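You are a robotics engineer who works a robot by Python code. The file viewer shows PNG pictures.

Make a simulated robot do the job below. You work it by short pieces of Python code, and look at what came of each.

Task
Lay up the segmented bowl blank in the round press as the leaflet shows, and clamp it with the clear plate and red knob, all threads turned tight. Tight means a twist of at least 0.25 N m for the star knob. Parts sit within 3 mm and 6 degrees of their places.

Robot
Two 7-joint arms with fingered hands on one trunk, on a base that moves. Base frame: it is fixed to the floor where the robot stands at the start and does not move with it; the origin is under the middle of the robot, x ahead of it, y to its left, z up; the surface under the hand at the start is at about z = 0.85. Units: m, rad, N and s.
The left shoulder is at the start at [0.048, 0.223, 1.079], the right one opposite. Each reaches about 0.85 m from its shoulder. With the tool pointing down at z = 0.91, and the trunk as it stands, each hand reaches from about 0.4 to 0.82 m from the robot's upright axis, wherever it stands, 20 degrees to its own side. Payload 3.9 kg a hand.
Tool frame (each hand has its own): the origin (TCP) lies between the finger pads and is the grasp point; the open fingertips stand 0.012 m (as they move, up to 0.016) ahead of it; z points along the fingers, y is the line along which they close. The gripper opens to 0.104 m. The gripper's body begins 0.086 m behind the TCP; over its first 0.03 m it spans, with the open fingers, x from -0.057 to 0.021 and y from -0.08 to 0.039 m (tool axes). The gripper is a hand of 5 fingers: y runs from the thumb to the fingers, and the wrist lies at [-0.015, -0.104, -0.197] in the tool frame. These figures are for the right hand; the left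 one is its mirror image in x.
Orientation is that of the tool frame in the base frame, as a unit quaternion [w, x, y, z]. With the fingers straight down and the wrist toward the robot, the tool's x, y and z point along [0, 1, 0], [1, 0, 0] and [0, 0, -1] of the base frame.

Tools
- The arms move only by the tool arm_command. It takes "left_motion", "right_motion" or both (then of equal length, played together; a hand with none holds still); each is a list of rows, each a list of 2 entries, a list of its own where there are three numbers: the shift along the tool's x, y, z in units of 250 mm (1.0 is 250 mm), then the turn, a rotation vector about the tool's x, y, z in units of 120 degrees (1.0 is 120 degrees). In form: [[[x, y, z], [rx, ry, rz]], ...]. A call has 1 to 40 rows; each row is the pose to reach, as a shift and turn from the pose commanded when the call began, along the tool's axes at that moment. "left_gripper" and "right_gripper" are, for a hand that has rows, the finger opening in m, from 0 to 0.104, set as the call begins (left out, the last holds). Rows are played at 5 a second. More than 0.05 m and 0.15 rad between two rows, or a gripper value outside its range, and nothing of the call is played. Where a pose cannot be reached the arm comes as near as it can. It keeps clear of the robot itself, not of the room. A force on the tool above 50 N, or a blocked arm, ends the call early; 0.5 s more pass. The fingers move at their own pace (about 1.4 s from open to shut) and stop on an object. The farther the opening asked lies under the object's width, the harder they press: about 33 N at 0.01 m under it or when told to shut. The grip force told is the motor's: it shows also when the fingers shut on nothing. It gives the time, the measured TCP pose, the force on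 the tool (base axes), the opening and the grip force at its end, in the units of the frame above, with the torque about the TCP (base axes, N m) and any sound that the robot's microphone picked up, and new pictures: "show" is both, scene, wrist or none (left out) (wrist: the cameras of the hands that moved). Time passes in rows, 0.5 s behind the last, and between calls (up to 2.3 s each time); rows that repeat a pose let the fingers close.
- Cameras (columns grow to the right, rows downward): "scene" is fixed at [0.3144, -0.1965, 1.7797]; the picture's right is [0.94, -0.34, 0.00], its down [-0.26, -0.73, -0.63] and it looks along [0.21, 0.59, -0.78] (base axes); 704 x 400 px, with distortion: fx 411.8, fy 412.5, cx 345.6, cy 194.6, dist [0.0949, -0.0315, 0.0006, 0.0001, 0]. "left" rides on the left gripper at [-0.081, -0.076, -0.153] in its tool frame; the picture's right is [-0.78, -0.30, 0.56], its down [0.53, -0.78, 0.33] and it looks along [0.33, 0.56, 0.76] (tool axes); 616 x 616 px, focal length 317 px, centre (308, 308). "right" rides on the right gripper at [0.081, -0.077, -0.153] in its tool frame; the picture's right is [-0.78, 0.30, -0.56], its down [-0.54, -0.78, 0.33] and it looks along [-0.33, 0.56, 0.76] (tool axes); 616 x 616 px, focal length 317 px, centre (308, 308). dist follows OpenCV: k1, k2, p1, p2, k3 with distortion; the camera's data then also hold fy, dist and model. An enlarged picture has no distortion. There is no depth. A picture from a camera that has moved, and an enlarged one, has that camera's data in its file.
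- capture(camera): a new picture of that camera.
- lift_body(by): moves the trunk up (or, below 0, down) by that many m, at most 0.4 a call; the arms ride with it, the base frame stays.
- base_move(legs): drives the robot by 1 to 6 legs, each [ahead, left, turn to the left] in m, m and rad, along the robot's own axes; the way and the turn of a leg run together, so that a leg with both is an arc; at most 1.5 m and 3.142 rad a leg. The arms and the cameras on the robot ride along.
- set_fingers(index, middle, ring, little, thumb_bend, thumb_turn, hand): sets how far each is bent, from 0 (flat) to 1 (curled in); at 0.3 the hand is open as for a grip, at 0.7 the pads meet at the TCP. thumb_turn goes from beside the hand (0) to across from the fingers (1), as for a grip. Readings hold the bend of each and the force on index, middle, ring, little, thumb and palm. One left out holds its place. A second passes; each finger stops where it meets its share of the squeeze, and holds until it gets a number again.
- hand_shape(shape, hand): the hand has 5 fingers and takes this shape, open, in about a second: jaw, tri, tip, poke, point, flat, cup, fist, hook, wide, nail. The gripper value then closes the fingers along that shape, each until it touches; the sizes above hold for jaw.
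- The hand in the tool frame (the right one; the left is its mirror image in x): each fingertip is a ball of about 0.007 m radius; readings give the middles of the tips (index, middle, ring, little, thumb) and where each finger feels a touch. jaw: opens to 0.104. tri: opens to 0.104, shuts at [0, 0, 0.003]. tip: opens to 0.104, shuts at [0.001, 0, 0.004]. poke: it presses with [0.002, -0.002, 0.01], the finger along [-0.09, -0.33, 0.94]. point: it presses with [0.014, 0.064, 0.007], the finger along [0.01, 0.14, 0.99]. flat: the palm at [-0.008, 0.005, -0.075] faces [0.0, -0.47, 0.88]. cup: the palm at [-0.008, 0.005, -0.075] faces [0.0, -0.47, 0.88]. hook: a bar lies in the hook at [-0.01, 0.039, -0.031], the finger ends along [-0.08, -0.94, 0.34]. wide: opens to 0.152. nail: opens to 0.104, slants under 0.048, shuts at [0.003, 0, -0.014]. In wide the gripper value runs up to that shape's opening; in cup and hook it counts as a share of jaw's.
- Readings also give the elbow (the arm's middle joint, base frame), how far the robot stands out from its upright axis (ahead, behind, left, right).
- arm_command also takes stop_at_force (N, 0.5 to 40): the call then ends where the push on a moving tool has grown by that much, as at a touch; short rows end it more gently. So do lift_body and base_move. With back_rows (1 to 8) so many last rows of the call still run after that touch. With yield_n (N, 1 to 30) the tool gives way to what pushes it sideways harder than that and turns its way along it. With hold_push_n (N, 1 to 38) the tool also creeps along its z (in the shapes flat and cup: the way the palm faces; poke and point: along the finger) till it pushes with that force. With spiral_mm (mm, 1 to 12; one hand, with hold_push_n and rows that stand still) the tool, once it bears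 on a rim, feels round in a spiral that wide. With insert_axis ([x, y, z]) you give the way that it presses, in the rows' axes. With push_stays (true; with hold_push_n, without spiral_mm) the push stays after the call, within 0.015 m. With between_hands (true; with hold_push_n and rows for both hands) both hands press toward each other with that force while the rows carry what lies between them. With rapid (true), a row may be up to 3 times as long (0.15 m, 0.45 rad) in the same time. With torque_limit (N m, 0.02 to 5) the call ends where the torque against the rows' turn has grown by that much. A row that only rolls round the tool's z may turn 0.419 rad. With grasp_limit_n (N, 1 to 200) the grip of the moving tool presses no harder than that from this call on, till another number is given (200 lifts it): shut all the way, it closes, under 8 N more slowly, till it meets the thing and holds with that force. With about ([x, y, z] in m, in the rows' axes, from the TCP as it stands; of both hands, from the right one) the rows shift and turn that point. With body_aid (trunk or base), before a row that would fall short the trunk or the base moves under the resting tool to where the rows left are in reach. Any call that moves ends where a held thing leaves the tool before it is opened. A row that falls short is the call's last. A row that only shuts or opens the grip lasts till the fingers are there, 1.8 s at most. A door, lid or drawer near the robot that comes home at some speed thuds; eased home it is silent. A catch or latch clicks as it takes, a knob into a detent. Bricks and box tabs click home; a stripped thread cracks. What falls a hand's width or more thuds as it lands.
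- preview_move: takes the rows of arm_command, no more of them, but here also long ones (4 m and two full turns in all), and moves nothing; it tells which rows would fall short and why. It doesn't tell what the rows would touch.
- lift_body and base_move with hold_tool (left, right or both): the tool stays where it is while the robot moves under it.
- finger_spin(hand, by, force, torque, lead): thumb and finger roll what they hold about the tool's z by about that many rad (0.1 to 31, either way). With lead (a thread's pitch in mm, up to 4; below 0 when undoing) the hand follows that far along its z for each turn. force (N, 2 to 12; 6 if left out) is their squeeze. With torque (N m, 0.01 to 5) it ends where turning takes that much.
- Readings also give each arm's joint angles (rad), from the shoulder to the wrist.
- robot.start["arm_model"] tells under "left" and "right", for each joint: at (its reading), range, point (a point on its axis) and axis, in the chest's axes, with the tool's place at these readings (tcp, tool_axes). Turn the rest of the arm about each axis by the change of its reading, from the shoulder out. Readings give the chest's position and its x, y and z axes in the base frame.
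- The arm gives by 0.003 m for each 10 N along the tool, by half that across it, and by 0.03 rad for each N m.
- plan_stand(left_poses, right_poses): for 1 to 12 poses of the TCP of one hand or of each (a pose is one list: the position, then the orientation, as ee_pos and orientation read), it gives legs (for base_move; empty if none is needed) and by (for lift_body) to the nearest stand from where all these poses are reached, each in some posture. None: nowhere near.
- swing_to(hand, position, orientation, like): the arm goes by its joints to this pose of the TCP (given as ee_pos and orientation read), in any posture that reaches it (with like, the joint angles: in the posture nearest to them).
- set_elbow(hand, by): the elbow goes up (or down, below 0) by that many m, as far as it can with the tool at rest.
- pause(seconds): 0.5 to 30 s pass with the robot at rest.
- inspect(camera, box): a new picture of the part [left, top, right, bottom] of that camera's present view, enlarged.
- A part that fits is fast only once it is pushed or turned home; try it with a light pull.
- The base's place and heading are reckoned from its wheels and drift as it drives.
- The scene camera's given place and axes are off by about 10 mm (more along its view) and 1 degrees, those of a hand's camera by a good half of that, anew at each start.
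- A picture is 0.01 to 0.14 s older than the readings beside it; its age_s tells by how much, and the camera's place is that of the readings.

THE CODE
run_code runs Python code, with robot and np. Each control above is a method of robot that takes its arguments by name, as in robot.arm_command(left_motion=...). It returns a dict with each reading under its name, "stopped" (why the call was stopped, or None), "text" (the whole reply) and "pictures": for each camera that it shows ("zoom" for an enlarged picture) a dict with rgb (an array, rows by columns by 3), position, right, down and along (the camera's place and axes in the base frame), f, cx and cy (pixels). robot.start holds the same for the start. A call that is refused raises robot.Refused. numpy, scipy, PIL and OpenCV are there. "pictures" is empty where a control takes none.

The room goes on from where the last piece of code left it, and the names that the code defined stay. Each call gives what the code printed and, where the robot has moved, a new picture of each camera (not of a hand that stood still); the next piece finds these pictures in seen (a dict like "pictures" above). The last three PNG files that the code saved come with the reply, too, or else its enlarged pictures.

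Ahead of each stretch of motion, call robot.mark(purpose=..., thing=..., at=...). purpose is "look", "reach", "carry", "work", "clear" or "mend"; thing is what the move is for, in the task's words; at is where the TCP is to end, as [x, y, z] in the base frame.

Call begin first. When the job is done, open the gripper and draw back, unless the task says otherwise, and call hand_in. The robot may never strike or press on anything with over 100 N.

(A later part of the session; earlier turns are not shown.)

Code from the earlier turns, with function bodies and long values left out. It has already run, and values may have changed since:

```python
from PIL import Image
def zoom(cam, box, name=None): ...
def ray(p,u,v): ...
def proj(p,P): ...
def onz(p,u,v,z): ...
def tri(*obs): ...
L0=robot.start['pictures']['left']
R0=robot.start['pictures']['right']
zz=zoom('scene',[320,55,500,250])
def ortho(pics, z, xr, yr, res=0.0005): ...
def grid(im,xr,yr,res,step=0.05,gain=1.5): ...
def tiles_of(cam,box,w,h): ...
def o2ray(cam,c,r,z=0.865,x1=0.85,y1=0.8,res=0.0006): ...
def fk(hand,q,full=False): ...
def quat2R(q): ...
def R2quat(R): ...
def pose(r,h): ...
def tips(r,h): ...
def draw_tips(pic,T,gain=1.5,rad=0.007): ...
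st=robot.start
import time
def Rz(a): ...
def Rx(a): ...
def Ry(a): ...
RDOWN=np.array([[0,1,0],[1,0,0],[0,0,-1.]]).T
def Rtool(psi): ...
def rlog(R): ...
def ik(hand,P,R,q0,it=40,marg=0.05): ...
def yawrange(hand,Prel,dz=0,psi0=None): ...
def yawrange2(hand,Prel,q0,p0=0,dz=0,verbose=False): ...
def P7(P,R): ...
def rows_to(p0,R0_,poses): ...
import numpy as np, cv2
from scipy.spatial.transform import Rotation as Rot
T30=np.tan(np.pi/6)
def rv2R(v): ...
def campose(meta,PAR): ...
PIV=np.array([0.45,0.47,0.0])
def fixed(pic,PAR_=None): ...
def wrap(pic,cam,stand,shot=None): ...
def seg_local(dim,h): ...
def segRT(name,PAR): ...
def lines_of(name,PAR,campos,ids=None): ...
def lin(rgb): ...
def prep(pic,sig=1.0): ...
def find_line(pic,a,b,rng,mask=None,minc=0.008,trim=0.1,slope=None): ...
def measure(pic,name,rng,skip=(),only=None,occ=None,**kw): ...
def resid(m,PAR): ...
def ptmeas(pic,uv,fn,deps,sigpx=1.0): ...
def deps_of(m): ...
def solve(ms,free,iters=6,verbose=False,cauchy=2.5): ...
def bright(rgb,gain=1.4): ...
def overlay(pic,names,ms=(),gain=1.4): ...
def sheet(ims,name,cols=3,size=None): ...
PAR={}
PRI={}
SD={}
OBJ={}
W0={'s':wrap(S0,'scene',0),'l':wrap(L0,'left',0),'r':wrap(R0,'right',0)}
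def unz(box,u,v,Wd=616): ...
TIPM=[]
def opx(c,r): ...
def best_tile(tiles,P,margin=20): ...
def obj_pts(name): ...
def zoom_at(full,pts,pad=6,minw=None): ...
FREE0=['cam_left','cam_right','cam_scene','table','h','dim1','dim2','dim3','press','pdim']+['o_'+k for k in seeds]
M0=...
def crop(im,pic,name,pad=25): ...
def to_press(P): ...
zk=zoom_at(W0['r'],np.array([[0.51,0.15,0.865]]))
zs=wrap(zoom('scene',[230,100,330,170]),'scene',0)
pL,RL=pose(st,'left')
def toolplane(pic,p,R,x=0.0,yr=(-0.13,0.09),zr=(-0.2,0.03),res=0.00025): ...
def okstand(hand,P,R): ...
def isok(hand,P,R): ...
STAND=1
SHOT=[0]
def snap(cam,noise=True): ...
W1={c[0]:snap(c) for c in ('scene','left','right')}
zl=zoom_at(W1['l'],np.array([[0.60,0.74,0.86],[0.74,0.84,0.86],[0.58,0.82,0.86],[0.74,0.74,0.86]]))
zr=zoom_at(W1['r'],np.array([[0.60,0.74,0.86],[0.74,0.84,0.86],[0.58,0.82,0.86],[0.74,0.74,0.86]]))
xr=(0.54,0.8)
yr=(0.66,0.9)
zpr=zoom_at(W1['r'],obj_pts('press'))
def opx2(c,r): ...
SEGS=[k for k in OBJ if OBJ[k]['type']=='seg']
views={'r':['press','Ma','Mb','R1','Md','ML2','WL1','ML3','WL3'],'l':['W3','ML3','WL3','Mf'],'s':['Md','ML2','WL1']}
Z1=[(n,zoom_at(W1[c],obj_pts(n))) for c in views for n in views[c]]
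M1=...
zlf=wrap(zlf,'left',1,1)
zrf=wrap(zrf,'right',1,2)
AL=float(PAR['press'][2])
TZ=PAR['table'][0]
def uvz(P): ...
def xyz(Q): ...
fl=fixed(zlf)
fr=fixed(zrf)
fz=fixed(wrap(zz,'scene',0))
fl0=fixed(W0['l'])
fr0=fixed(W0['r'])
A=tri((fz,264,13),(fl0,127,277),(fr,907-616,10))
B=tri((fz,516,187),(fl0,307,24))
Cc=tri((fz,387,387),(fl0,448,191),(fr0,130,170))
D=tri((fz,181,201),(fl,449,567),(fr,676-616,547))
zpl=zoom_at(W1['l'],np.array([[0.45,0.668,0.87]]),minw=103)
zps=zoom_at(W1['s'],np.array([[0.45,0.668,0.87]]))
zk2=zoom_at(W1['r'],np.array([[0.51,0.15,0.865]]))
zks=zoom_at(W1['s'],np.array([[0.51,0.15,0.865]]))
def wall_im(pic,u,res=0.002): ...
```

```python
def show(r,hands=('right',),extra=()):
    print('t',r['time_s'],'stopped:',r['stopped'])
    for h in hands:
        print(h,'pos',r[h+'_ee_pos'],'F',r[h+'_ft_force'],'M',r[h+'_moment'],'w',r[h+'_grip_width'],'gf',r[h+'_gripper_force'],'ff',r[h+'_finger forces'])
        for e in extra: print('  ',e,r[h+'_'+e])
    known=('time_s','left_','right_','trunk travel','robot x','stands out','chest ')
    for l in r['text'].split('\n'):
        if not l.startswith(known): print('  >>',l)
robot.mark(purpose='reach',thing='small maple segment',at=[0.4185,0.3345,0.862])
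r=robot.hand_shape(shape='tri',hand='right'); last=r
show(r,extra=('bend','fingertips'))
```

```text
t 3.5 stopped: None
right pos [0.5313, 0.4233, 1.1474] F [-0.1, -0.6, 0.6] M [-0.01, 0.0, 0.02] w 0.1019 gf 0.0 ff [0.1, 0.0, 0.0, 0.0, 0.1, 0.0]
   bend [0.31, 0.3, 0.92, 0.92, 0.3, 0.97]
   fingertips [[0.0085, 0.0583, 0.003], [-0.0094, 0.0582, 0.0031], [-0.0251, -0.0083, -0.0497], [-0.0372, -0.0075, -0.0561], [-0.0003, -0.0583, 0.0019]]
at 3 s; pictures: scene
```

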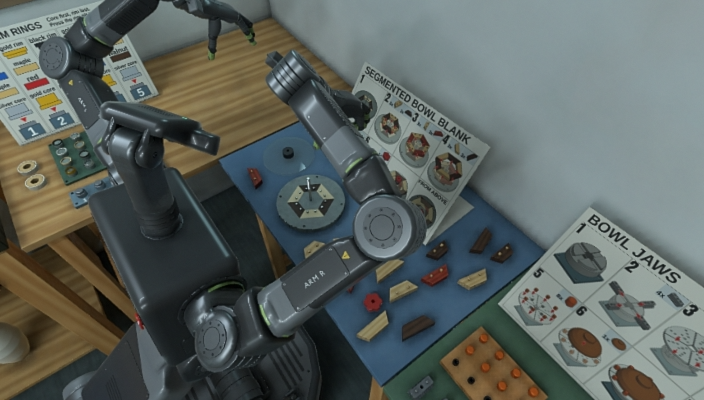

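```python
src2=r'''
def to_world(p,R):
    s=PAR['stand_%d'%STAND]; Z=Rz(s[2]); return Z@(np.asarray(p)-PIV)+PIV+np.array([s[0],s[1],0]), Z@R
def to_rep(p,R):
    s=PAR['stand_%d'%STAND]; Z=Rz(s[2]); return Z.T@(np.asarray(p)-PIV-np.array([s[0],s[1],0]))+PIV, Z.T@R
def wpose(h,r=None): return to_world(*pose(last if r is None else r,h))
def chest(r=None):
    r=last if r is None else r
    A=np.array(r['chest axes']).T; u,s,vt=np.linalg.svd(A)
    return to_world(np.array(r['chest position']),u@vt)
def wfk(h,q):
    c,A=chest(); T,Rt,pts,axs=fk(h,q,True); return c+A@T,A@Rt,pts@A.T+c
def wik(h,P,R,q0,it=60,marg=0.05):
    c,A=chest(); return ik(h,A.T@(P-c),A.T@R,q0,it,marg)
def TR(h,psi,lean=0,tilt=0):
    """psi: heading of tool y from the table's u axis; lean>0: hand leans to the index side; tilt>0: hand leans to the finger side (deg)"""
    sg=1 if h=='right' else -1
    return Rtool(np.radians(psi)+AL)@Ry(np.radians(-sg*lean))@Rx(np.radians(tilt))
def caps(a,b,r1,r2,n):
    t=np.linspace(0,1,n)[:,None]; return np.c_[np.array(a)*(1-t)+np.array(b)*t, r1*(1-t)+r2*t]
def hand_spheres(h,w):
    y=w/2+0.0065; f=(y-0.02)/0.038
    S=[]
    def mix(a,b): return np.array(a)*(1-f)+np.array(b)*f
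    for x in (0.0085,-0.0094):
        mcp=[x,0.028,-0.075]; pip=mix([x,HM['pip'],-0.036],[x,0.045,-0.037]); dip=mix([x,HM['dip'],-0.011],[x,0.053,-0.012]); tip=[x,y,HM['tipz']]
        S+=[caps(mcp,pip,0.0105,0.009,6),caps(pip,dip,0.009,0.008,4),caps(dip,tip,0.008,0.007,4)]
    b=[0,-0.026,-0.085]; m=mix([0,HM['tm'],-0.052],[0,-0.037,-0.052]); ip=mix([0,HM['tip'],-0.017],[0,-0.053,-0.019]); tip=[0,-y,HM['tipz']]
    S+=[caps(b,m,0.0135,0.015,5),caps(m+np.array([0,0,0.012]),ip,0.011,0.009,4),caps(ip,tip,0.009,0.007,4)]
    for x,z in ((-0.028,0),(-0.044,-0.008)):
        S+=[caps([x,0.025,-0.075+z],[x,0.018,-0.033+z],0.0105,0.009,5),caps([x,0.018,-0.033+z],[x,-0.006,-0.032+z],0.009,0.008,4),caps([x,-0.006,-0.032+z],[x,-0.008,-0.05+z],0.008,0.007,3)]
    for x in (0.006,-0.017,-0.04):
        S.append(caps([x,0.022,-0.085],[-0.015+(x+0.015)*0.6,-0.045,-0.125],0.018,0.022,6))
    S.append(caps([-0.015,-0.055,-0.135],[-0.015,-0.104,-0.197],0.04,0.056,4))
    S.append(caps([0.085,-0.085,-0.165],[0.03,-0.085,-0.175],0.026,0.015,3))
    S=np.vstack(S)
    if h=='left': S[:,0]*=-1
    return S
def box_dist(P,c,A,half):
    q=np.abs((P-c)@A)-half; return np.linalg.norm(np.maximum(q,0),axis=1)+np.minimum(q.max(1),0)
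def seg_dist(P,name):
    R,t=segRT(name,PAR); Lh,w=PAR['dim%d'%OBJ[name]['ring']]; h=PAR['h'][0]; Q=(P-t)@R
    d2=np.maximum(np.abs(Q[:,1])-w/2,(np.abs(Q[:,0])-Lh+Q[:,1]*T30)*np.cos(np.pi/6)); dz=np.abs(Q[:,2]-h/2)-h/2
    d=np.hypot(np.maximum(d2,0),np.maximum(dz,0))+np.minimum(np.maximum(d2,dz),0)
    if OBJ[name]['ring']<3:
        px,py=PEG[OBJ[name]['ring']]
        dr=np.hypot(np.abs(Q[:,0])-px,Q[:,1]-py)-0.003; dz=np.abs(Q[:,2]-h-0.003)-0.003
        d=np.minimum(d,np.hypot(np.maximum(dr,0),np.maximum(dz,0)))
    return d
def cyl_dist(P,c,r,z0,z1):
    dr=np.linalg.norm(P[:,:2]-np.asarray(c)[:2],axis=1)-r; dz=np.abs(P[:,2]-(z0+z1)/2)-(z1-z0)/2
    return np.hypot(np.maximum(dr,0),np.maximum(dz,0))+np.minimum(np.maximum(dr,dz),0)
def env_clear(P,rad,skip=(),parts=True):
    D={}; tz=PAR['table'][0]; Q=P@Rz(AL); pr=PAR['press']
    D['leaflet']=box_dist(P,*LEAFBOX)
    D['wall']=0.975-Q[:,0]
    D['table']=np.minimum(box_dist(Q,np.array([0.705,0,tz-0.02]),np.eye(3),np.array([0.268,1.2,0.02])),box_dist(Q,np.array([0.3,1.0,tz-0.02]),np.eye(3),np.array([0.7,0.352,0.022])))
    D['press']=cyl_dist(P,pr,0.096,tz,pr[3]); D['post']=cyl_dist(P,pr,0.004,pr[3],pr[3]+0.094)
    D['leaflet2']=box_dist(Q,np.array([0.86,-0.40,1.0]),np.eye(3),np.array([0.11,0.245,0.15]))
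    if parts:
        for k in SEGS:
            if OBJ[k].get('held') is None: D[k]=seg_dist(P,k)
        for k,v in EXTRA.items(): D[k]=cyl_dist(P,*v)
    return {k:float((v-rad).min()) for k,v in D.items() if k not in skip}
def clearance(h,P,R,w,q=None,skip=(),held=None,n=3):
    S=hand_spheres(h,w); W=S[:,:3]@R.T+P; rad=S[:,3]
    if q is not None:
        T,Rt,pts=wfk(h,q)
        a=np.vstack([caps(pts[5],pts[3],0.05,0.062,8),caps(pts[3],pts[1],0.062,0.062,6)]); W=np.vstack([W,a[:,:3]]); rad=np.r_[rad,a[:,3]]
    D=env_clear(W,rad,skip)
    if held is not None:
        D2=env_clear(held@R.T+P,0.0,skip); D.update({'held-'+k:v for k,v in D2.items()})
    return sorted([(round(v*1000,1),k) for k,v in D.items()])[:n]
'''
exec(src2)
HM=dict(pip=0.034,dip=0.028,tm=-0.029,tip=-0.026,tipz=0.005)
PEG={1:(0.0133,-0.0055),2:(0.0155,-0.0045)}
a,b,c_,d=[xyz(x) for x in ([0.867,0.4836,1.111],[0.893,0.060,1.112],[0.738,0.048,0.853],[0.7107,0.4705,0.853])]
e1=(a-b+d-c_);e1/=np.linalg.norm(e1);e2=(a-d+b-c_);e2-=e1*(e1@e2);e2/=np.linalg.norm(e2)
LEAFBOX=((a+b+c_+d)/4,np.array([e1,e2,np.cross(e1,e2)]).T,np.array([0.2135,0.153,0.004]))
hub=tri((fixed(zpl),238,313),(fixed(zps),1047-704,175)); kn=tri((fixed(zk2),327,950-616),(fixed(zks),1052-704,818-616),(fixed(zk),311,310))
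print('hub',hub,'knob',kn)
EXTRA={'plate':(hub[0],0.078,TZ,TZ+0.006),'hub':(hub[0],0.0155,TZ,hub[0][2]),'knob':(kn[0],0.023,TZ,kn[0][2])}
o=PAR['o_Ma']; Pp=np.array([o[0],o[1],TZ+0.13]); Rp=TR('right',97.2)
q0=np.array(last['right_joint angles'])
print('fk err',wfk('right',q0)[0]-wpose('right')[0])
for like in ([1.8,0.4,-1.6,2.0,1.9,-1.0,-0.5],[1.3,0.9,-1.2,2.0,1.9,-1.0,-0.5],[0.8,0.8,-0.8,2.0,1.9,-1.0,-0.5]):
    q1,ok=wik('right',Pp,Rp,like); print(ok,q1.round(2),'elbow',uvz(wfk('right',q1)[2][3]).round(2))
    P0=wpose('right')[0]
    for s in np.linspace(0,1,9):
        T,Rt,pts=wfk('right',q0+(q1-q0)*s); dd=(Pp-P0)/np.linalg.norm(Pp-P0); e=T-P0; 
        print('   ',uvz(T).round(2),round(np.linalg.norm(e-dd*np.clip(e@dd,0,np.linalg.norm(Pp-P0))),2),clearance('right',T,Rt,0.104,q0+(q1-q0)*s,n=1))
```

```text
hub (array([0.45070543, 0.67893981, 0.87648092]), [0.0001, 0.0001]) knob (array([0.5073617 , 0.14800588, 0.87163576]), [0.0, 0.0002, 0.0002])
fk err [-0.00065293 -0.00094497  0.00184437]
True [ 1.96  0.8  -1.49  2.25  2.04 -1.04 -0.26] elbow [ 0.47 -0.19  1.14]
    [0.62 0.27 1.15] 0.0 [(175.6, 'leaflet')]
    [0.53 0.33 1.13] 0.1 [(124.9, 'post')]
    [0.45 0.37 1.17] 0.2 [(182.9, 'post')]
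    [0.44 0.39 1.26] 0.25 [(193.8, 'Ma')]
    [0.5  0.39 1.31] 0.24 [(193.7, 'leaflet2')]
    [0.59 0.37 1.28] 0.18 [(193.8, 'Ma')]
    [0.64 0.34 1.18] 0.08 [(193.8, 'Ma')]
    [0.6  0.28 1.06] 0.05 [(88.3, 'post')]
    [0.49 0.21 0.98] 0.0 [(94.4, 'post')]
True [ 1.68  0.75 -1.17  2.25  1.91 -1.24 -0.16] elbow [ 0.49 -0.18  1.08]
    [0.62 0.27 1.15] 0.0 [(175.6, 'leaflet')]
    [0.53 0.34 1.13] 0.11 [(129.8, 'post')]
    [0.45 0.39 1.19] 0.21 [(192.6, 'leaflet2')]
    [0.44 0.4  1.29] 0.26 [(180.0, 'leaflet2')]
    [0.51 0.38 1.34] 0.25 [(173.5, 'leaflet2')]
    [0.6  0.36 1.3 ] 0.18 [(173.5, 'leaflet2')]
    [0.65 0.33 1.19] 0.08 [(178.1, 'leaflet2')]
    [0.6  0.28 1.06] 0.05 [(96.2, 'post')]
    [0.49 0.21 0.98] 0.0 [(94.4, 'post')]
True [ 1.45  0.65 -0.91  2.25  1.81 -1.45 -0.1 ] elbow [ 0.5  -0.15  1.02]
    [0.62 0.27 1.15] 0.0 [(175.6, 'leaflet')]
    [0.52 0.35 1.14] 0.12 [(135.3, 'post')]
    [0.44 0.4  1.21] 0.23 [(183.7, 'leaflet2')]
    [0.44 0.4  1.31] 0.28 [(169.0, 'leaflet2')]
    [0.52 0.38 1.36] 0.26 [(162.3, 'leaflet2')]
    [0.62 0.35 1.32] 0.19 [(161.1, 'leaflet2')]
    [0.65 0.33 1.2 ] 0.09 [(149.5, 'WL1')]
    [0.6  0.29 1.06] 0.05 [(101.3, 'post')]
    [0.49 0.21 0.98] 0.0 [(94.4, 'post')]
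at 3 s; pictures: none, as the robot has not moved
```

```python
CMD={h:pose(last,h) for h in ('left','right')}
def swing(h,P,R,like=None):
    global last
    p,Rr=to_rep(P,R)
    kw={} if like is None else dict(like=[float(x) for x in like])
    r=robot.swing_to(hand=h,position=[float(x) for x in p],orientation=R2quat(Rr),**kw); last=r; CMD[h]=(p,Rr); return r
def cmd_err(h,r=None):
    p,R=pose(last if r is None else r,h); return ((p-CMD[h][0])*1000).round(1),(rlog(R@CMD[h][1].T)*1000).round(1)
q1,ok=wik('right',Pp,Rp,[1.8,0.4,-1.6,2.0,1.9,-1.0,-0.5])
try:
    r=swing('right',Pp,Rp,q1); show(r,extra=('joint angles','elbow')); print(cmd_err('right'))
except robot.Refused as e: print('refused',e)
```

```text
t 9.2 stopped: None
right pos [0.4205, 0.3357, 0.9803] F [1.3, -0.5, 0.2] M [0.0, -0.02, 0.0] w 0.1019 gf 0.1 ff [0.0, 0.0, 0.0, 0.0, 0.0, 0.0]
   joint angles [1.915, 0.801, -1.435, 2.248, 2.012, -1.066, -0.239]
   elbow [0.5088, -0.0584, 1.1314]
(array([ 0.5,  2.1, -0.5]), array([ 2.4, -1.6, -0.6]))
at 9 s; pictures: scene, right
```

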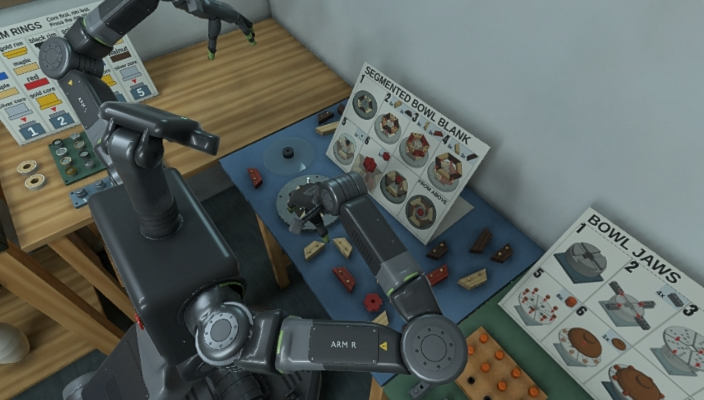

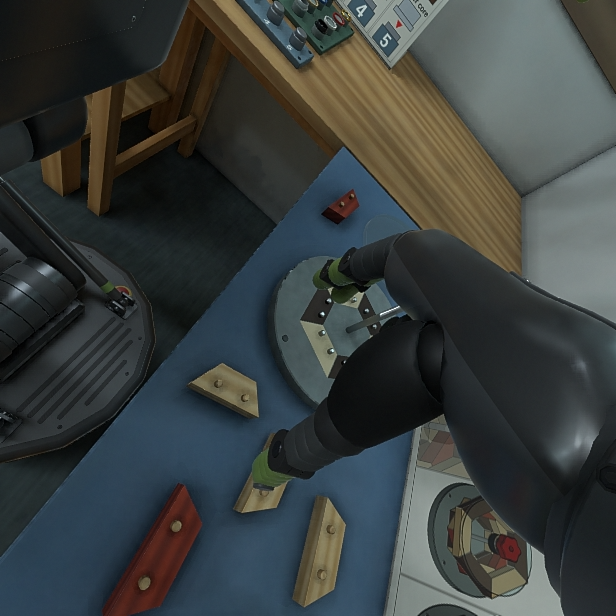

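```python
r=robot.capture(camera='right'); print(r.keys()); print(r['text'])
MOUNT={}
for h,pic in (('left',L0),('right',R0)):
    p,R=pose(st,h); m=wrap(pic,h,0)['meta']; MOUNT[h]=(R.T@(m['p']-p),R.T@m['R']); print(h,MOUNT[h][0].round(4),MOUNT[h][1].round(4))
def tcp_of(pic):
    m=pic['meta']; t,Rm=MOUNT[m['cam']]; R=m['R']@Rm.T; return m['p']-R@t,R
w=snap('right'); p,R=tcp_of(w); print(((p-CMD['right'][0])*1000).round(1),(rlog(R@CMD['right'][1].T)*1000).round(1))
src3=r'''
def occ_maker(handstates):
    """handstates: list of (hand,P,R,w) in the world frame"""
    Ss=[]
    for h,P,R,w in handstates:
        S=hand_spheres(h,w); Ss.append(np.c_[S[:,:3]@R.T+P,S[:,3]])
    Sall=np.vstack(Ss) if Ss else np.zeros((0,4))
    def occ(fp,pts,name):
        o=fp['position']; d=pts-o; L=np.linalg.norm(d,axis=1); d=d/L[:,None]
        out=np.zeros(len(pts),bool)
        S=Sall[np.linalg.norm(Sall[:,:3]-o,axis=1)>Sall[:,3]+0.012]
        if len(S):
            c=S[:,:3]-o; t=d@c.T; perp=np.sqrt(np.maximum((c*c).sum(1)[None]-t*t,0))
            out|=((perp<S[None,:,3]+0.0008)&(t>0)&(t<L[:,None]+0.003)).any(1)
        for k in SEGS:
            if k==name: continue
            R,t0=segRT(k,PAR)
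            cc=t0-o; tt=d@cc
            if (np.sqrt(np.maximum(cc@cc-tt*tt,0))>0.06).all(): continue
            Lh,w=PAR['dim%d'%OBJ[k]['ring']]; hh=PAR['h'][0]; e=0.0005
            N=np.array([[0,1,0],[0,-1,0],[np.cos(np.pi/6),0.5,0],[-np.cos(np.pi/6),0.5,0],[0,0,1],[0,0,-1]]); b=np.array([w/2,w/2,Lh*np.cos(np.pi/6),Lh*np.cos(np.pi/6),hh,0])+e
            oo=(o-t0)@R; dd=d@R; den=dd@N.T; num=b-N@oo
            with np.errstate(divide='ignore',invalid='ignore'): ts=num/den
            tin=np.where(den<0,ts,-np.inf).max(1); tout=np.where(den>0,ts,np.inf).min(1)
            out|=(tin<tout)&(tin<L+0.001)&(tin>0)
        return out
    return occ
def look(full,names,rngs=(8,4),free=(),occ=None,verbose=False,pad=8):
    Z=[(n,zoom_at(full,obj_pts(n),pad=pad)) for n in names]; Z=[(n,z) for n,z in Z if z is not None]
    return Z
def fit(Z,rngs,free,occ,extra=(),verbose=False):
    for rng in rngs:
        M=[measure(z,n,rng,occ=occ) for n,z in Z]
        solve(M+list(extra),free,5,False)
    if verbose: print([(m['name'],m['meta']['cam'][0],len(m['lines']),float(np.abs(resid(m,PAR)).max().round(1)) if m['lines'] else None) for m in M])
    return M
def strip(M):
    return [{k:v for k,v in m.items() if k!='pic'} for m in M if m['kind']!='lines' or m['lines']]
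def shots_of(M): return list({'shot_%d'%m['meta']['shot'] for m in M if m['meta']['shot'] is not None})
'''
exec(src3)
ALLM=strip(M0+M1)+TIPM
occ=occ_maker([('right',*to_world(p,R),0.102)])
Z=look(w,['Ma','Mc','R1','R3','press','Mb'])
M=fit(Z,(25,10,4),['shot_%d'%w['meta']['shot']],occ,verbose=True)
print(PAR['shot_%d'%w['meta']['shot']])
sheet([overlay(z,[n],M) for n,z in Z],'a.png',3,size=500)
```

```text
dict_keys(['stopped', 'text', 'taken', 'pictures'])
taken
left [-0.0805 -0.0765 -0.152 ] [[-0.7768  0.5332  0.3351]
 [-0.2938 -0.7775  0.556 ]
 [ 0.557   0.3335  0.7606]]
right [ 0.0814 -0.0764 -0.1529] [[-0.7736 -0.538  -0.3347]
 [ 0.2983 -0.7752  0.5568]
 [-0.559   0.3309  0.7603]]
[-0.3 -0.1  0.2] [ 0.1  2.3 -4.4]
[('Ma', 'r', 6, 1.5), ('Mc', 'r', 7, 0.7), ('R1', 'r', 6, 0.6), ('R3', 'r', 7, 0.8), ('press', 'r', 12, 3.2), ('Mb', 'r', 6, 0.5)]
[ 9.63044327e-04 -2.00877146e-03  9.82848007e-04  1.25944918e-03
 -5.78994839e-04  1.40245612e-05]
at 9 s; pictures: a.png
```

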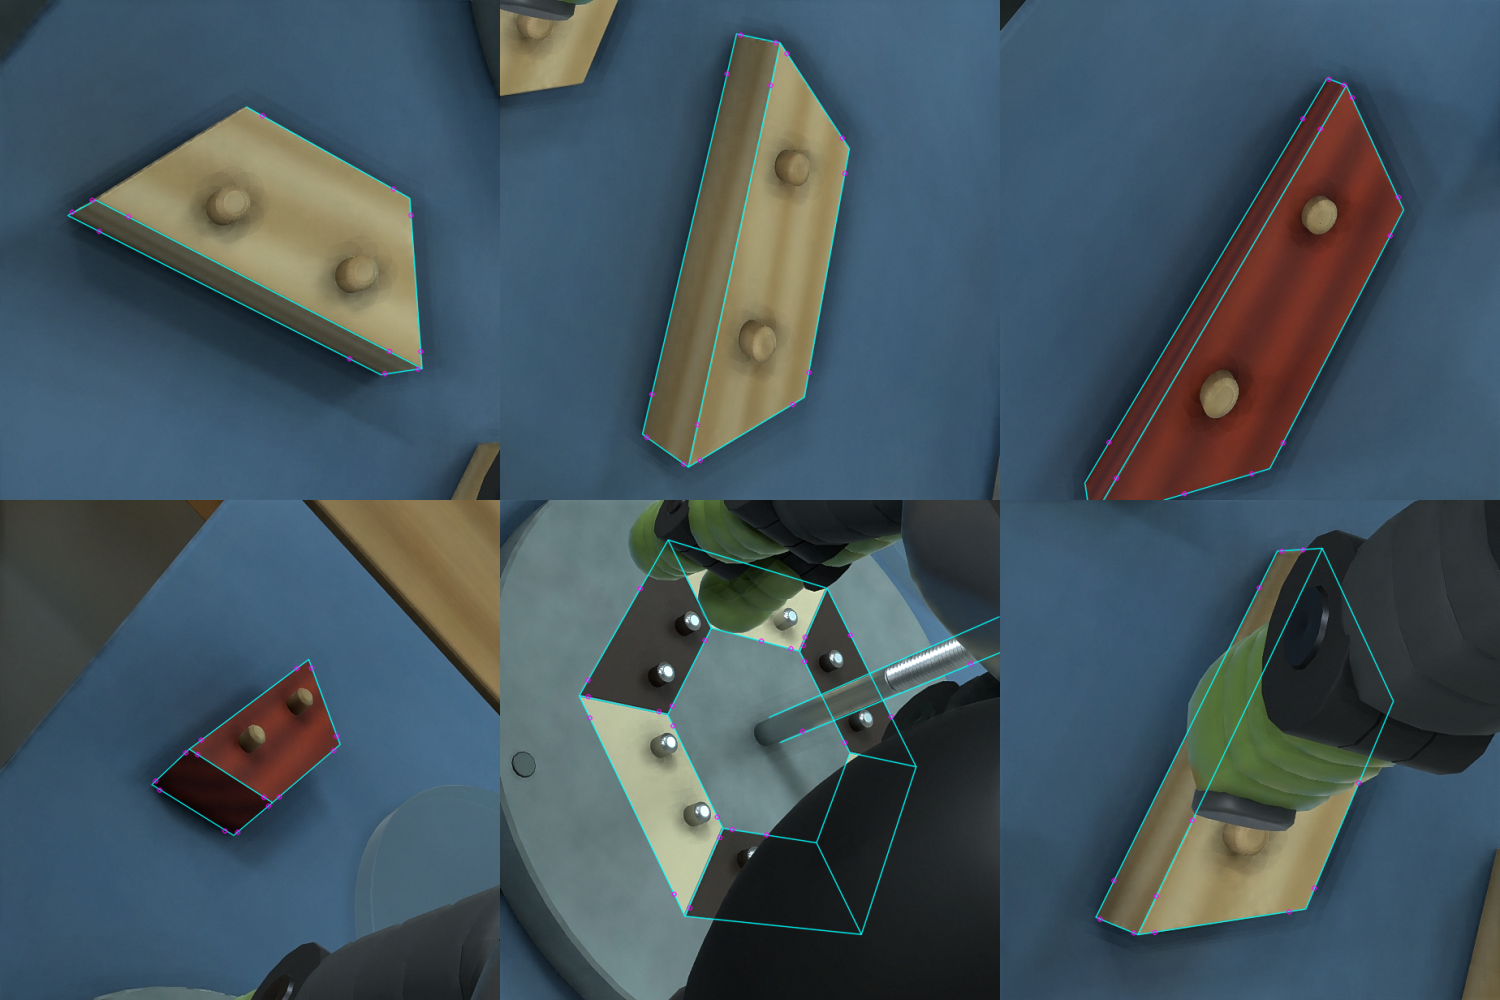

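```python
src4=r'''
def eul(R,near=None):
    z,y,x=Rot.from_matrix(RDOWN.T@R).as_euler('ZYX'); psi=-z
    if near is not None: psi+=2*np.pi*np.round((near-psi)/(2*np.pi))
    return np.array([psi,y,x])
def R_of(e): return Rtool(e[0])@Ry(e[1])@Rx(e[2])
def cmdw(h): return to_world(*CMD[h])
def psi_center(h): return AL+(np.radians(55) if h=='right' else np.radians(-55))
def make_path(h,wps,vmax=0.04,wmax=0.125,blend=0.03,vend=0.008,start=None,acc=0.016):
    """wps: list of (P,R[,blend]); returns list of (P,R), one per row"""
    P0,R0_=cmdw(h) if start is None else start
    k=vmax/wmax
    X=[np.r_[P0,k*eul(R0_,psi_center(h))]]; bl=[0]
    for w in wps:
        X.append(np.r_[w[0],k*eul(w[1],psi_center(h))]); bl.append(w[2] if len(w)>2 else blend)
    pts=[X[0]]
    for i in range(1,len(X)-1):
        a,b=X[i-1]-X[i],X[i+1]-X[i]; la,lb=np.linalg.norm(a),np.linalg.norm(b)
        if la<1e-6 or lb<1e-6: continue
        A=X[i]+a/la*min(bl[i],la*(0.5 if i>1 else 0.8)); B=X[i]+b/lb*min(bl[i]*1.5 if lb>la else bl[i],lb*(0.5 if i<len(X)-2 else 0.8))
        for t in np.linspace(0,1,12): pts.append((1-t)**2*A+2*t*(1-t)*X[i]+t*t*B)
    pts.append(X[-1]); pts=np.array(pts); d=np.diff(pts,axis=0)
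    ds=np.maximum(np.linalg.norm(d[:,:3],axis=1),np.linalg.norm(d[:,3:],axis=1)); s=np.r_[0,np.cumsum(ds)]; S=s[-1]
    if S<1e-7: return [(P0,R0_)]
    for n in range(1,200):
        i=np.arange(n); v=np.minimum(np.minimum(vmax,acc*(i+1)),vend+acc*0.75*(n-1-i))
        if v.sum()>=S: break
    ss=np.cumsum(v)*S/v.sum()
    out=np.array([np.interp(ss,s,pts[:,j]) for j in range(6)]).T
    return [(o[:3],R_of(o[3:]/k)) for o in out]
def path_rows(h,path):
    p0,R0_=CMD[h]; rows=[]; prev=np.zeros(3)
    for P,R in path:
        p,Rr=to_rep(P,R); v=rlog(R0_.T@Rr); n=np.linalg.norm(v)
        if n>1e-6:
            alt=v-v/n*2*np.pi
            if np.linalg.norm(alt-prev)<np.linalg.norm(v-prev): v=alt
        prev=v
        rows.append([[float(a) for a in R0_.T@(p-p0)/0.25],[float(a) for a in v/np.radians(120)]])
    return rows
def check(h,path,w,skip=(),held=None,sub=3,q0=None):
    q=np.array(last[h+'_joint angles'] if q0 is None else q0); worst={}; prev=cmdw(h) if q0 is None else path[0]; bad=0
    for i,(P,R) in enumerate(path):
        q,ok=wik(h,P,R,q,marg=0.01); bad+=not ok
        for t in np.arange(1,sub+1)/sub:
            Pi=prev[0]*(1-t)+P*t; Ri=prev[1]@rv2R(t*rlog(prev[1].T@R))
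            for v,k in clearance(h,Pi,Ri,w,q,skip,held,n=6):
                if k not in worst or v<worst[k][0]: worst[k]=(v,i)
        prev=(P,R)
    return sorted([(v,k,i) for k,(v,i) in worst.items()])[:5],'ikfail %d'%bad,q.round(2)
def preview(h,path):
    t=robot.preview_move(**{h+'_motion':path_rows(h,path)})['text']; return t.split('\n')[0]
LOG=[]
def run(paths,grips={},**kw):
    global last
    n=max(len(p) for p in paths.values()); a={}
    for h,p in paths.items():
        p=list(p)+[p[-1]]*(n-len(p)); a[h+'_motion']=path_rows(h,p)
        if h in grips: a[h+'_gripper']=float(grips[h])
    r=robot.arm_command(**a,**kw); last=r; LOG.append({k:v for k,v in r.items() if k!='pictures'})
    for h,p in paths.items():
        if r['stopped'] or any(k in kw for k in('hold_push_n','spiral_mm','yield_n')): CMD[h]=pose(r,h)
        else: CMD[h]=to_rep(*p[-1])
    return r
def settled(cam):
    prev=None
    for i in range(12):
        p=robot.capture(camera=cam)['pictures'][cam]; x=np.r_[p['position'],0.2*np.array(p['along'])]
        if prev is not None and np.abs(x-prev).max()<0.00011: break
        prev=x; time.sleep(0.5)
    return snap(cam)
def mark(purpose,thing,P): robot.mark(purpose=purpose,thing=thing,at=[round(float(x),4) for x in to_rep(P,np.eye(3))[0]])
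def global_fit(M=(),verbose=True):
    ALLM.extend(strip(M))
    free=['cam_left','cam_right','cam_scene','table','h','dim1','dim2','dim3','press','pdim']+['stand_%d'%i for i in range(1,STAND+1)]+shots_of(ALLM)+list({'o_'+m['name'] for m in ALLM if m['kind']=='lines' and m['name']!='press'})
    solve(ALLM,free,4,verbose)
    if verbose:
        for k in free[:10+STAND]: print(k,(PAR[k]*1000).round(2),(SD[k]*1000).round(2))
'''
exec(src4)
tm=np.array([0.081,-0.0765,-0.1528]); Mx=np.diag([-1,1,1.])
Rm=MOUNT['right'][1]; Rl=Mx@MOUNT['left'][1]@np.diag([-1,1,1.]); Rm=Rm@rv2R(rlog(Rm.T@Rl)/2)
MOUNT={'right':(tm,Rm),'left':(Mx@tm,Mx@Rm@np.diag([-1,1,1.]))}
for k in PRI:
    if k.startswith('shot'): PRI[k]=(np.zeros(6),[0.001]*3+[0.0003]*3)
global_fit(M); print(PAR['shot_3']); TZ=PAR['table'][0]
o=PAR['o_Ma']; Pg=np.array([o[0],o[1],TZ+0.0175]); Rg=TR('right',np.degrees(o[2]-AL))
path=make_path('right',[(Pg+[0,0,0.035],Rg)])
print(len(path),check('right',path,0.104),preview('right',path))
mark('reach','small maple segment',Pg)
r=run({'right':path+path[-1:]},{'right':0.040}); show(r,extra=('bend','fingertips','joint angles'))
```

```text
n 898 median|r| 0.21 frac>3 0.0
cam_left [ 6.4  -2.36 11.45 -6.55 -0.04  3.29] [0.92 0.86 1.19 0.63 0.56 0.93]
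cam_right [ 0.39 -4.98 -4.41  1.32  5.53  3.98] [0.93 0.81 1.24 0.59 0.36 0.7 ]
cam_scene [-16.85   3.47  16.01   3.26   0.41  -4.93] [0.61 1.18 1.23 0.84 0.82 1.  ]
table [850.97] [1.24]
h [17.6] [0.07]
dim1 [24.96 25.9 ] [0.05 0.06]
dim2 [30.17 25.9 ] [0.06 0.05]
dim3 [35.35 25.87] [0.06 0.06]
press [460.14 480.18 269.22 868.73] [0.83 0.81 1.64 1.21]
pdim [31.08 57.08 95.    3.93 95.  ] [0.06 0.1  0.01 0.1  0.01]
stand_1 [-1.48  0.89  3.89] [0.71 0.65 0.68]
[ 7.09097097e-04 -8.08725612e-04  5.75935872e-04  5.39447868e-05
 -1.97263310e-06  4.13278782e-06]
5 ([(23.9, 'press', 4), (26.8, 'R1', 4), (40.5, 'table', 4), (47.5, 'Ma', 4), (52.0, 'Mb', 4)], 'ikfail 0', array([ 1.78,  0.81, -1.57,  2.3 ,  1.79, -0.94, -0.24])) every row is in reach
t 10.9 stopped: None
right pos [0.4188, 0.334, 0.9037] F [0.9, 0.8, -0.5] M [0.02, 0.04, 0.01] w 0.0394 gf 0.1 ff [0.0, 0.1, 0.0, 0.0, 0.1, 0.1]
   bend [0.55, 0.55, 0.95, 0.96, 0.54, 1.0]
   fingertips [[0.0089, 0.0261, 0.0037], [-0.0084, 0.0269, 0.003], [-0.0247, -0.0069, -0.0541], [-0.0359, -0.0081, -0.0623], [-0.0004, -0.0266, 0.0016]]
   joint angles [1.789, 0.817, -1.573, 2.307, 1.798, -0.942, -0.243]
  >> right joints allow a turn about the tool's z of: [0.524, -3.316]
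at 11 s; pictures: scene, right
```

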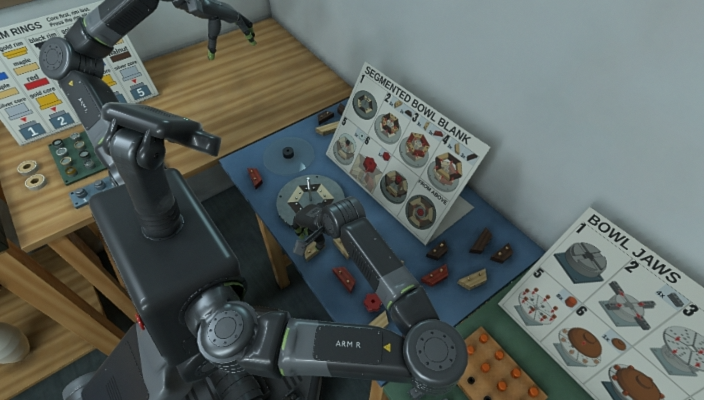

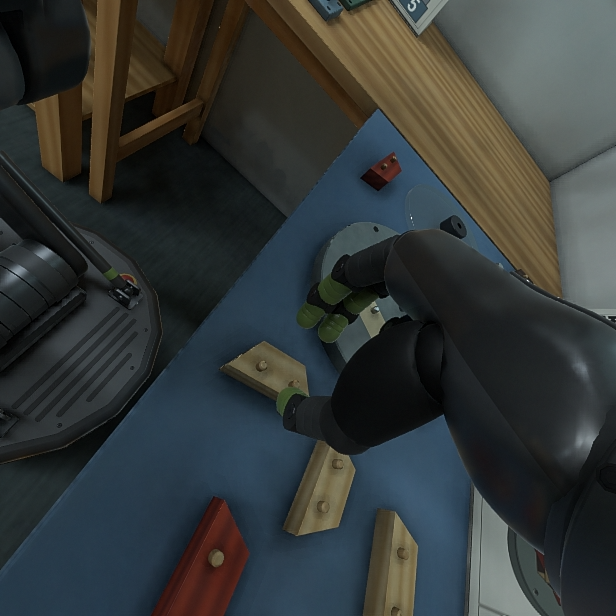

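```python
w=settled('right'); p,R=tcp_of(w); print(((p-CMD['right'][0])*1000).round(1),(rlog(R@CMD['right'][1].T)*1000).round(1))
Pw,Rw=to_world(p,R)
zh=wrap(zoom('right',[255,215,475,475]),'right',1,w['meta']['shot'])
def draw_spheres(pic,h,P,R,wd,gain=2.5):
    im=bright(pic['rgb'],gain).copy(); fp=fixed(pic)
    for s in hand_spheres(h,wd)[:41]:
        X=R@s[:3]+P; d=(X-fp['position'])@fp['along']; uv=proj(fp,X)
        cv2.circle(im,(int(uv[0]),int(uv[1])),int(fp['f']*s[3]/d),(255,0,0),1)
    return im
sc=snap('scene'); zsc=zoom_at(sc,np.array([Pw+[0,0,0.05]]))
Image.fromarray(bright(zh['rgb'],2.5)).resize((1232,1232),Image.BICUBIC).save('a.png')
HM['tipz']=0.003
sheet([draw_spheres(zh,'right',Pw,Rw,0.0394),bright(zsc['rgb'],2.5)],'b.png',2)
```

```text
[ 0.   0.1 -0.2] [-0.4 -0.2  0.3]
at 11 s; pictures: a.png, b.png
```

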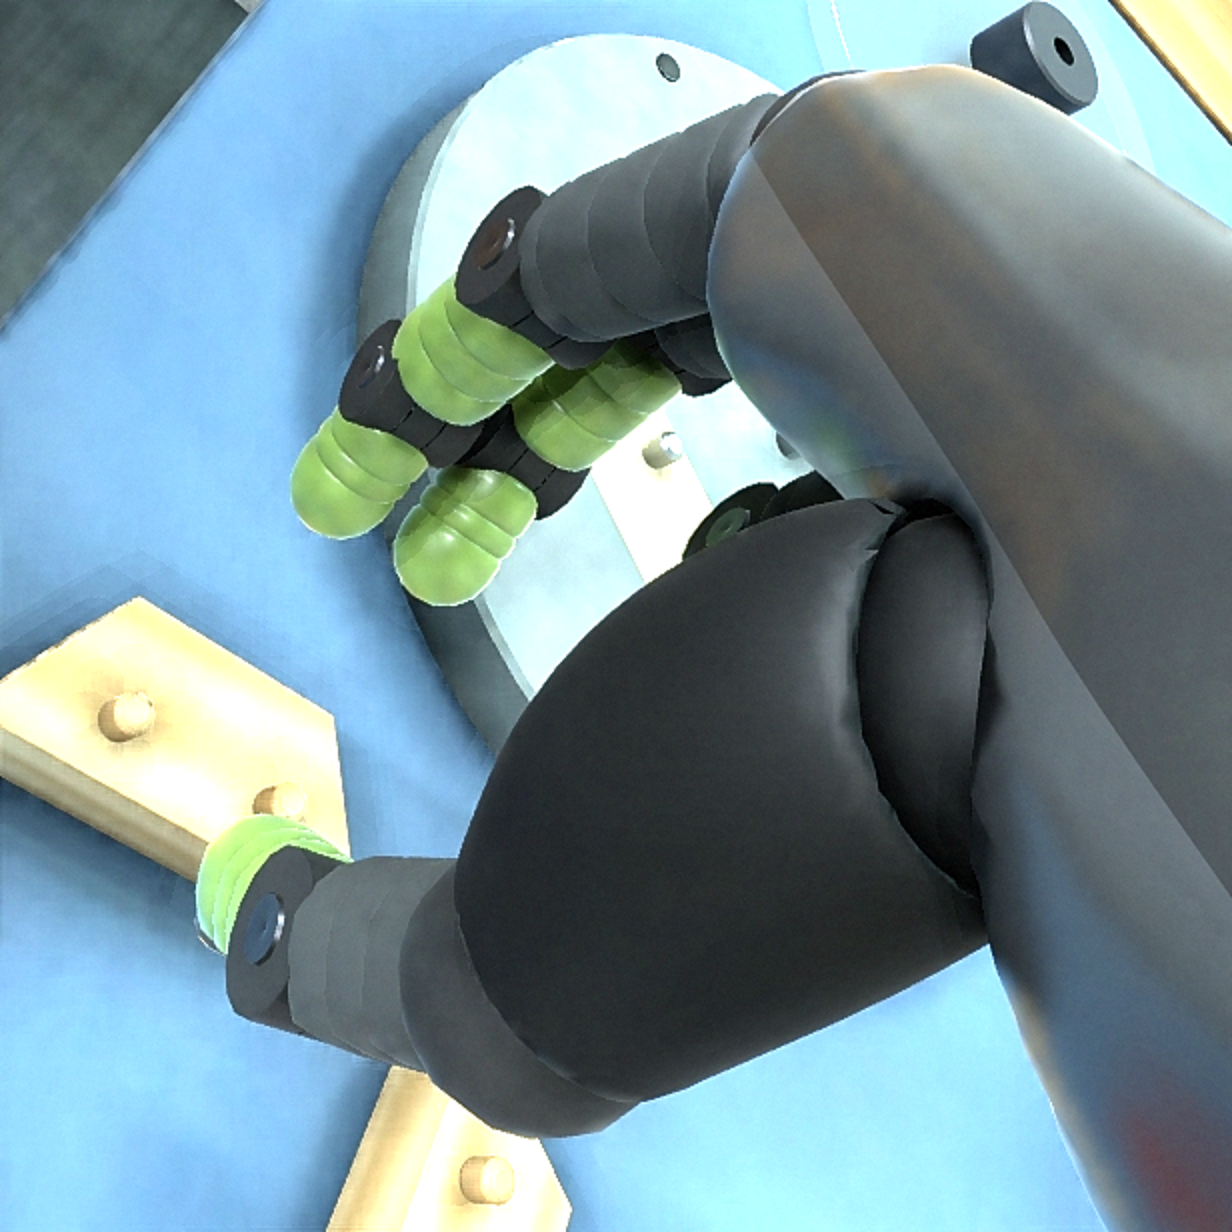

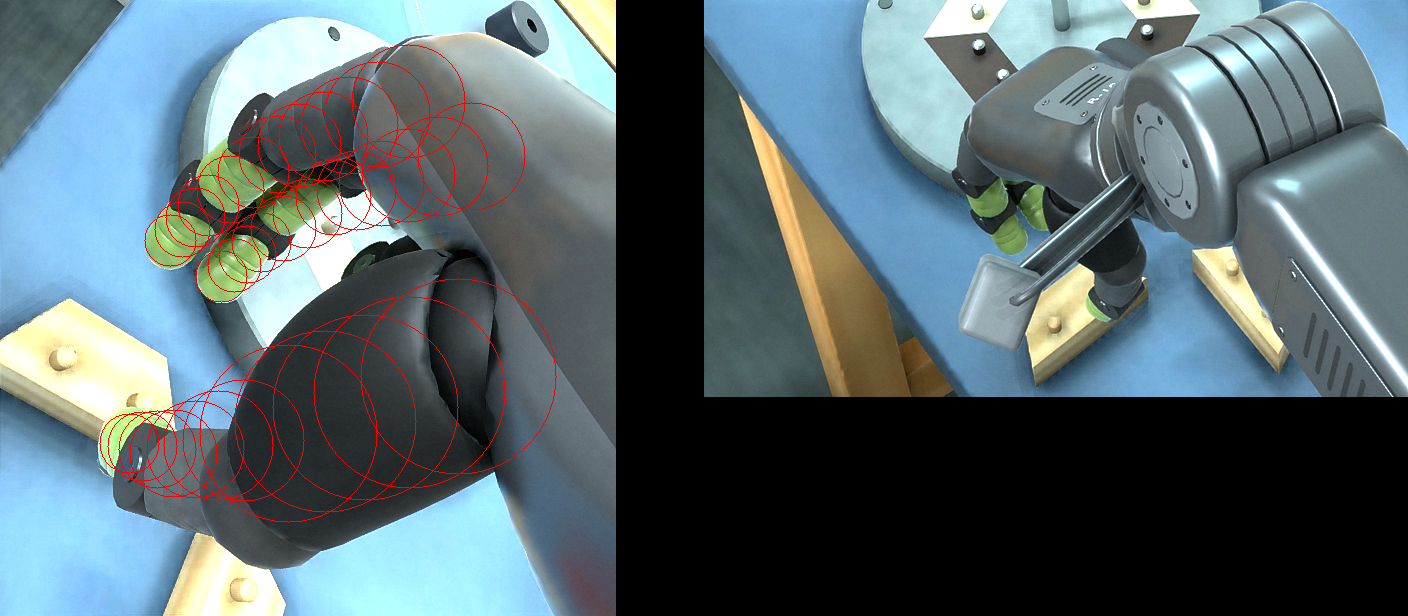

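```python
def on_toolplane(pic,uv,P,R,x):
    o,d=ray(fixed(pic),*uv); o=R.T@(o-P); d=R.T@d; return o+d*(x-o[0])/d[0]
for nm,a,b,x in [('PIP',(248,121),(259,183),0.018),('DIP',(186,182.5),(275,222),0.017),('tIP',(131,465),(413,313),0.010),('tMCP',(265,502),(418,272),0.0)]:
    P,e=tri((fixed(zh),*a),(fixed(zsc),*b)); print(nm,(Rw.T@(P-Pw)).round(4),e,on_toolplane(zh,a,Pw,Rw,x).round(4))
print('radius tMCP',65/zh['f']*np.linalg.norm(on_toolplane(zh,(265,502),Pw,Rw,0)-MOUNT['right'][0]))
sheet([toolplane(zh,Pw,Rw,0.0,yr=(-0.08,0.08),zr=(-0.12,0.03),res=0.0002),toolplane(zsc,Pw,Rw,0.005,yr=(-0.08,0.08),zr=(-0.12,0.03),res=0.0002)],'a.png',2)
```

```text
PIP [ 0.0179  0.0404 -0.0343] [0.0003, 0.0003] [ 0.018   0.0396 -0.035 ]
DIP [ 0.0175  0.0332 -0.012 ] [0.0007, 0.0007] [ 0.017   0.0328 -0.0123]
tIP [-0.0027 -0.0303  0.0061] [0.0014, 0.0014] [ 0.01   -0.0377 -0.0208]
tMCP [ 0.0042 -0.0453 -0.0539] [0.002, 0.002] [ 0.     -0.0419 -0.05  ]
radius tMCP 0.011728585604642997
at 11 s; pictures: a.png
```

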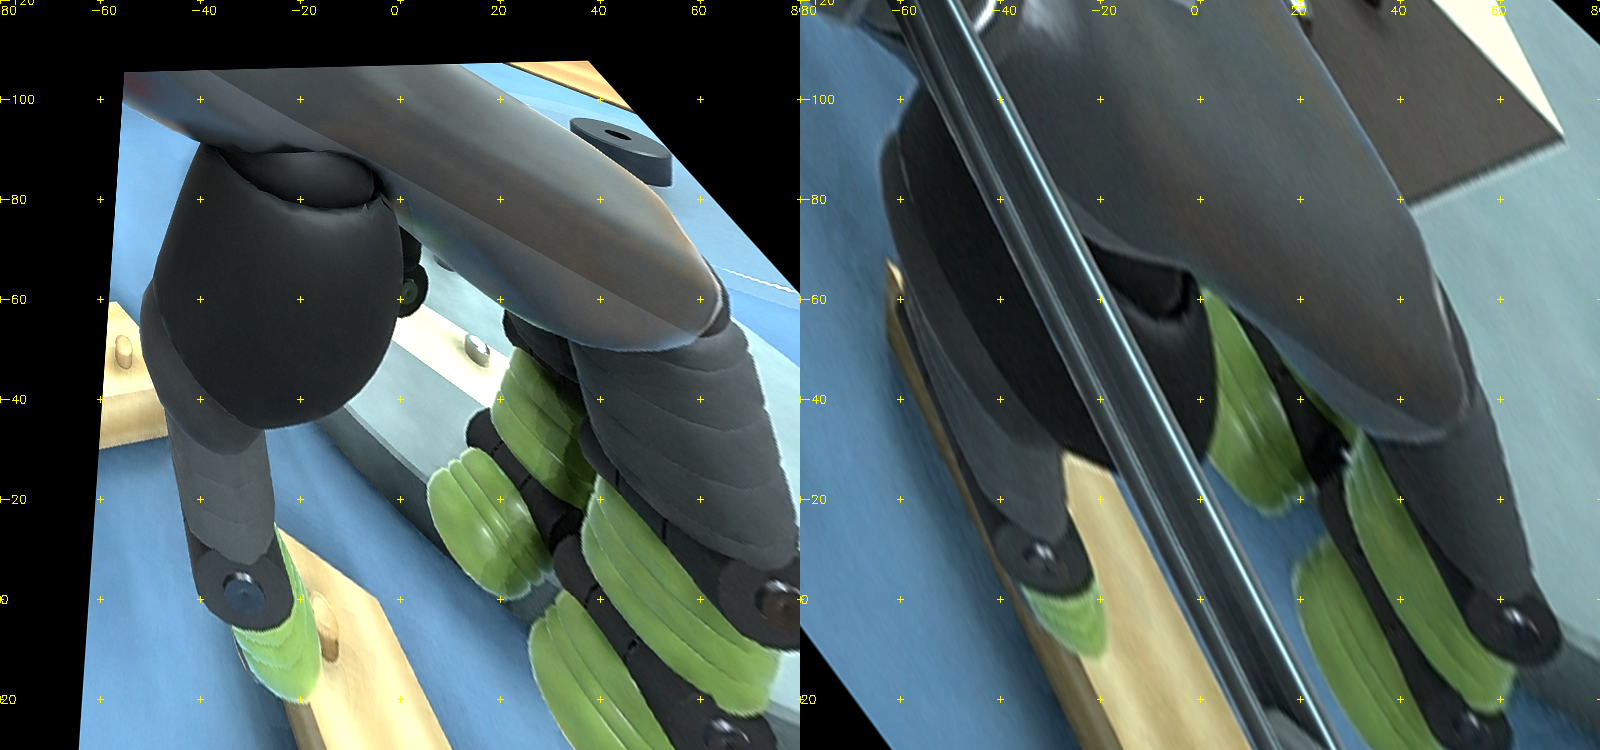

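```python
zf=wrap(zoom('right',[295,240,398,343]),'right',1,w['meta']['shot'])
for nm,uv,x in [('iDIP',(204,205),0.0085),('mDIP',(265,230),-0.009),('iPIP',(268,145),0.009),('mPIP',(336,168),-0.009)]:
    print(nm,on_toolplane(zh,uv,Pw,Rw,x).round(4))
zs0=wrap(zs,'scene',0)
print('open middle PIP/DIP (left hand)',on_toolplane(zs0,(497,131),pL,RL,0.002).round(4),on_toolplane(zs0,(505,190),pL,RL,0.003).round(4))
a=toolplane(zf,Pw,Rw,-0.009,yr=(-0.02,0.09),zr=(-0.09,0.03),res=0.00015)
b=toolplane(zsc,Pw,Rw,-0.009,yr=(-0.02,0.09),zr=(-0.09,0.03),res=0.00015)
sheet([a,b],'a.png',2)
Image.fromarray(bright(zf['rgb'],3)).resize((1232,1232),Image.BICUBIC).save('b.png')
```

```text
iDIP [ 0.0085  0.0332 -0.0086]
mDIP [-0.009   0.0357 -0.0119]
iPIP [ 0.009   0.0412 -0.0313]
mPIP [-0.009   0.0456 -0.035 ]
open middle PIP/DIP (left hand) [ 0.002   0.0648 -0.0431] [ 0.003   0.0656 -0.0122]
at 11 s; pictures: a.png, b.png
```

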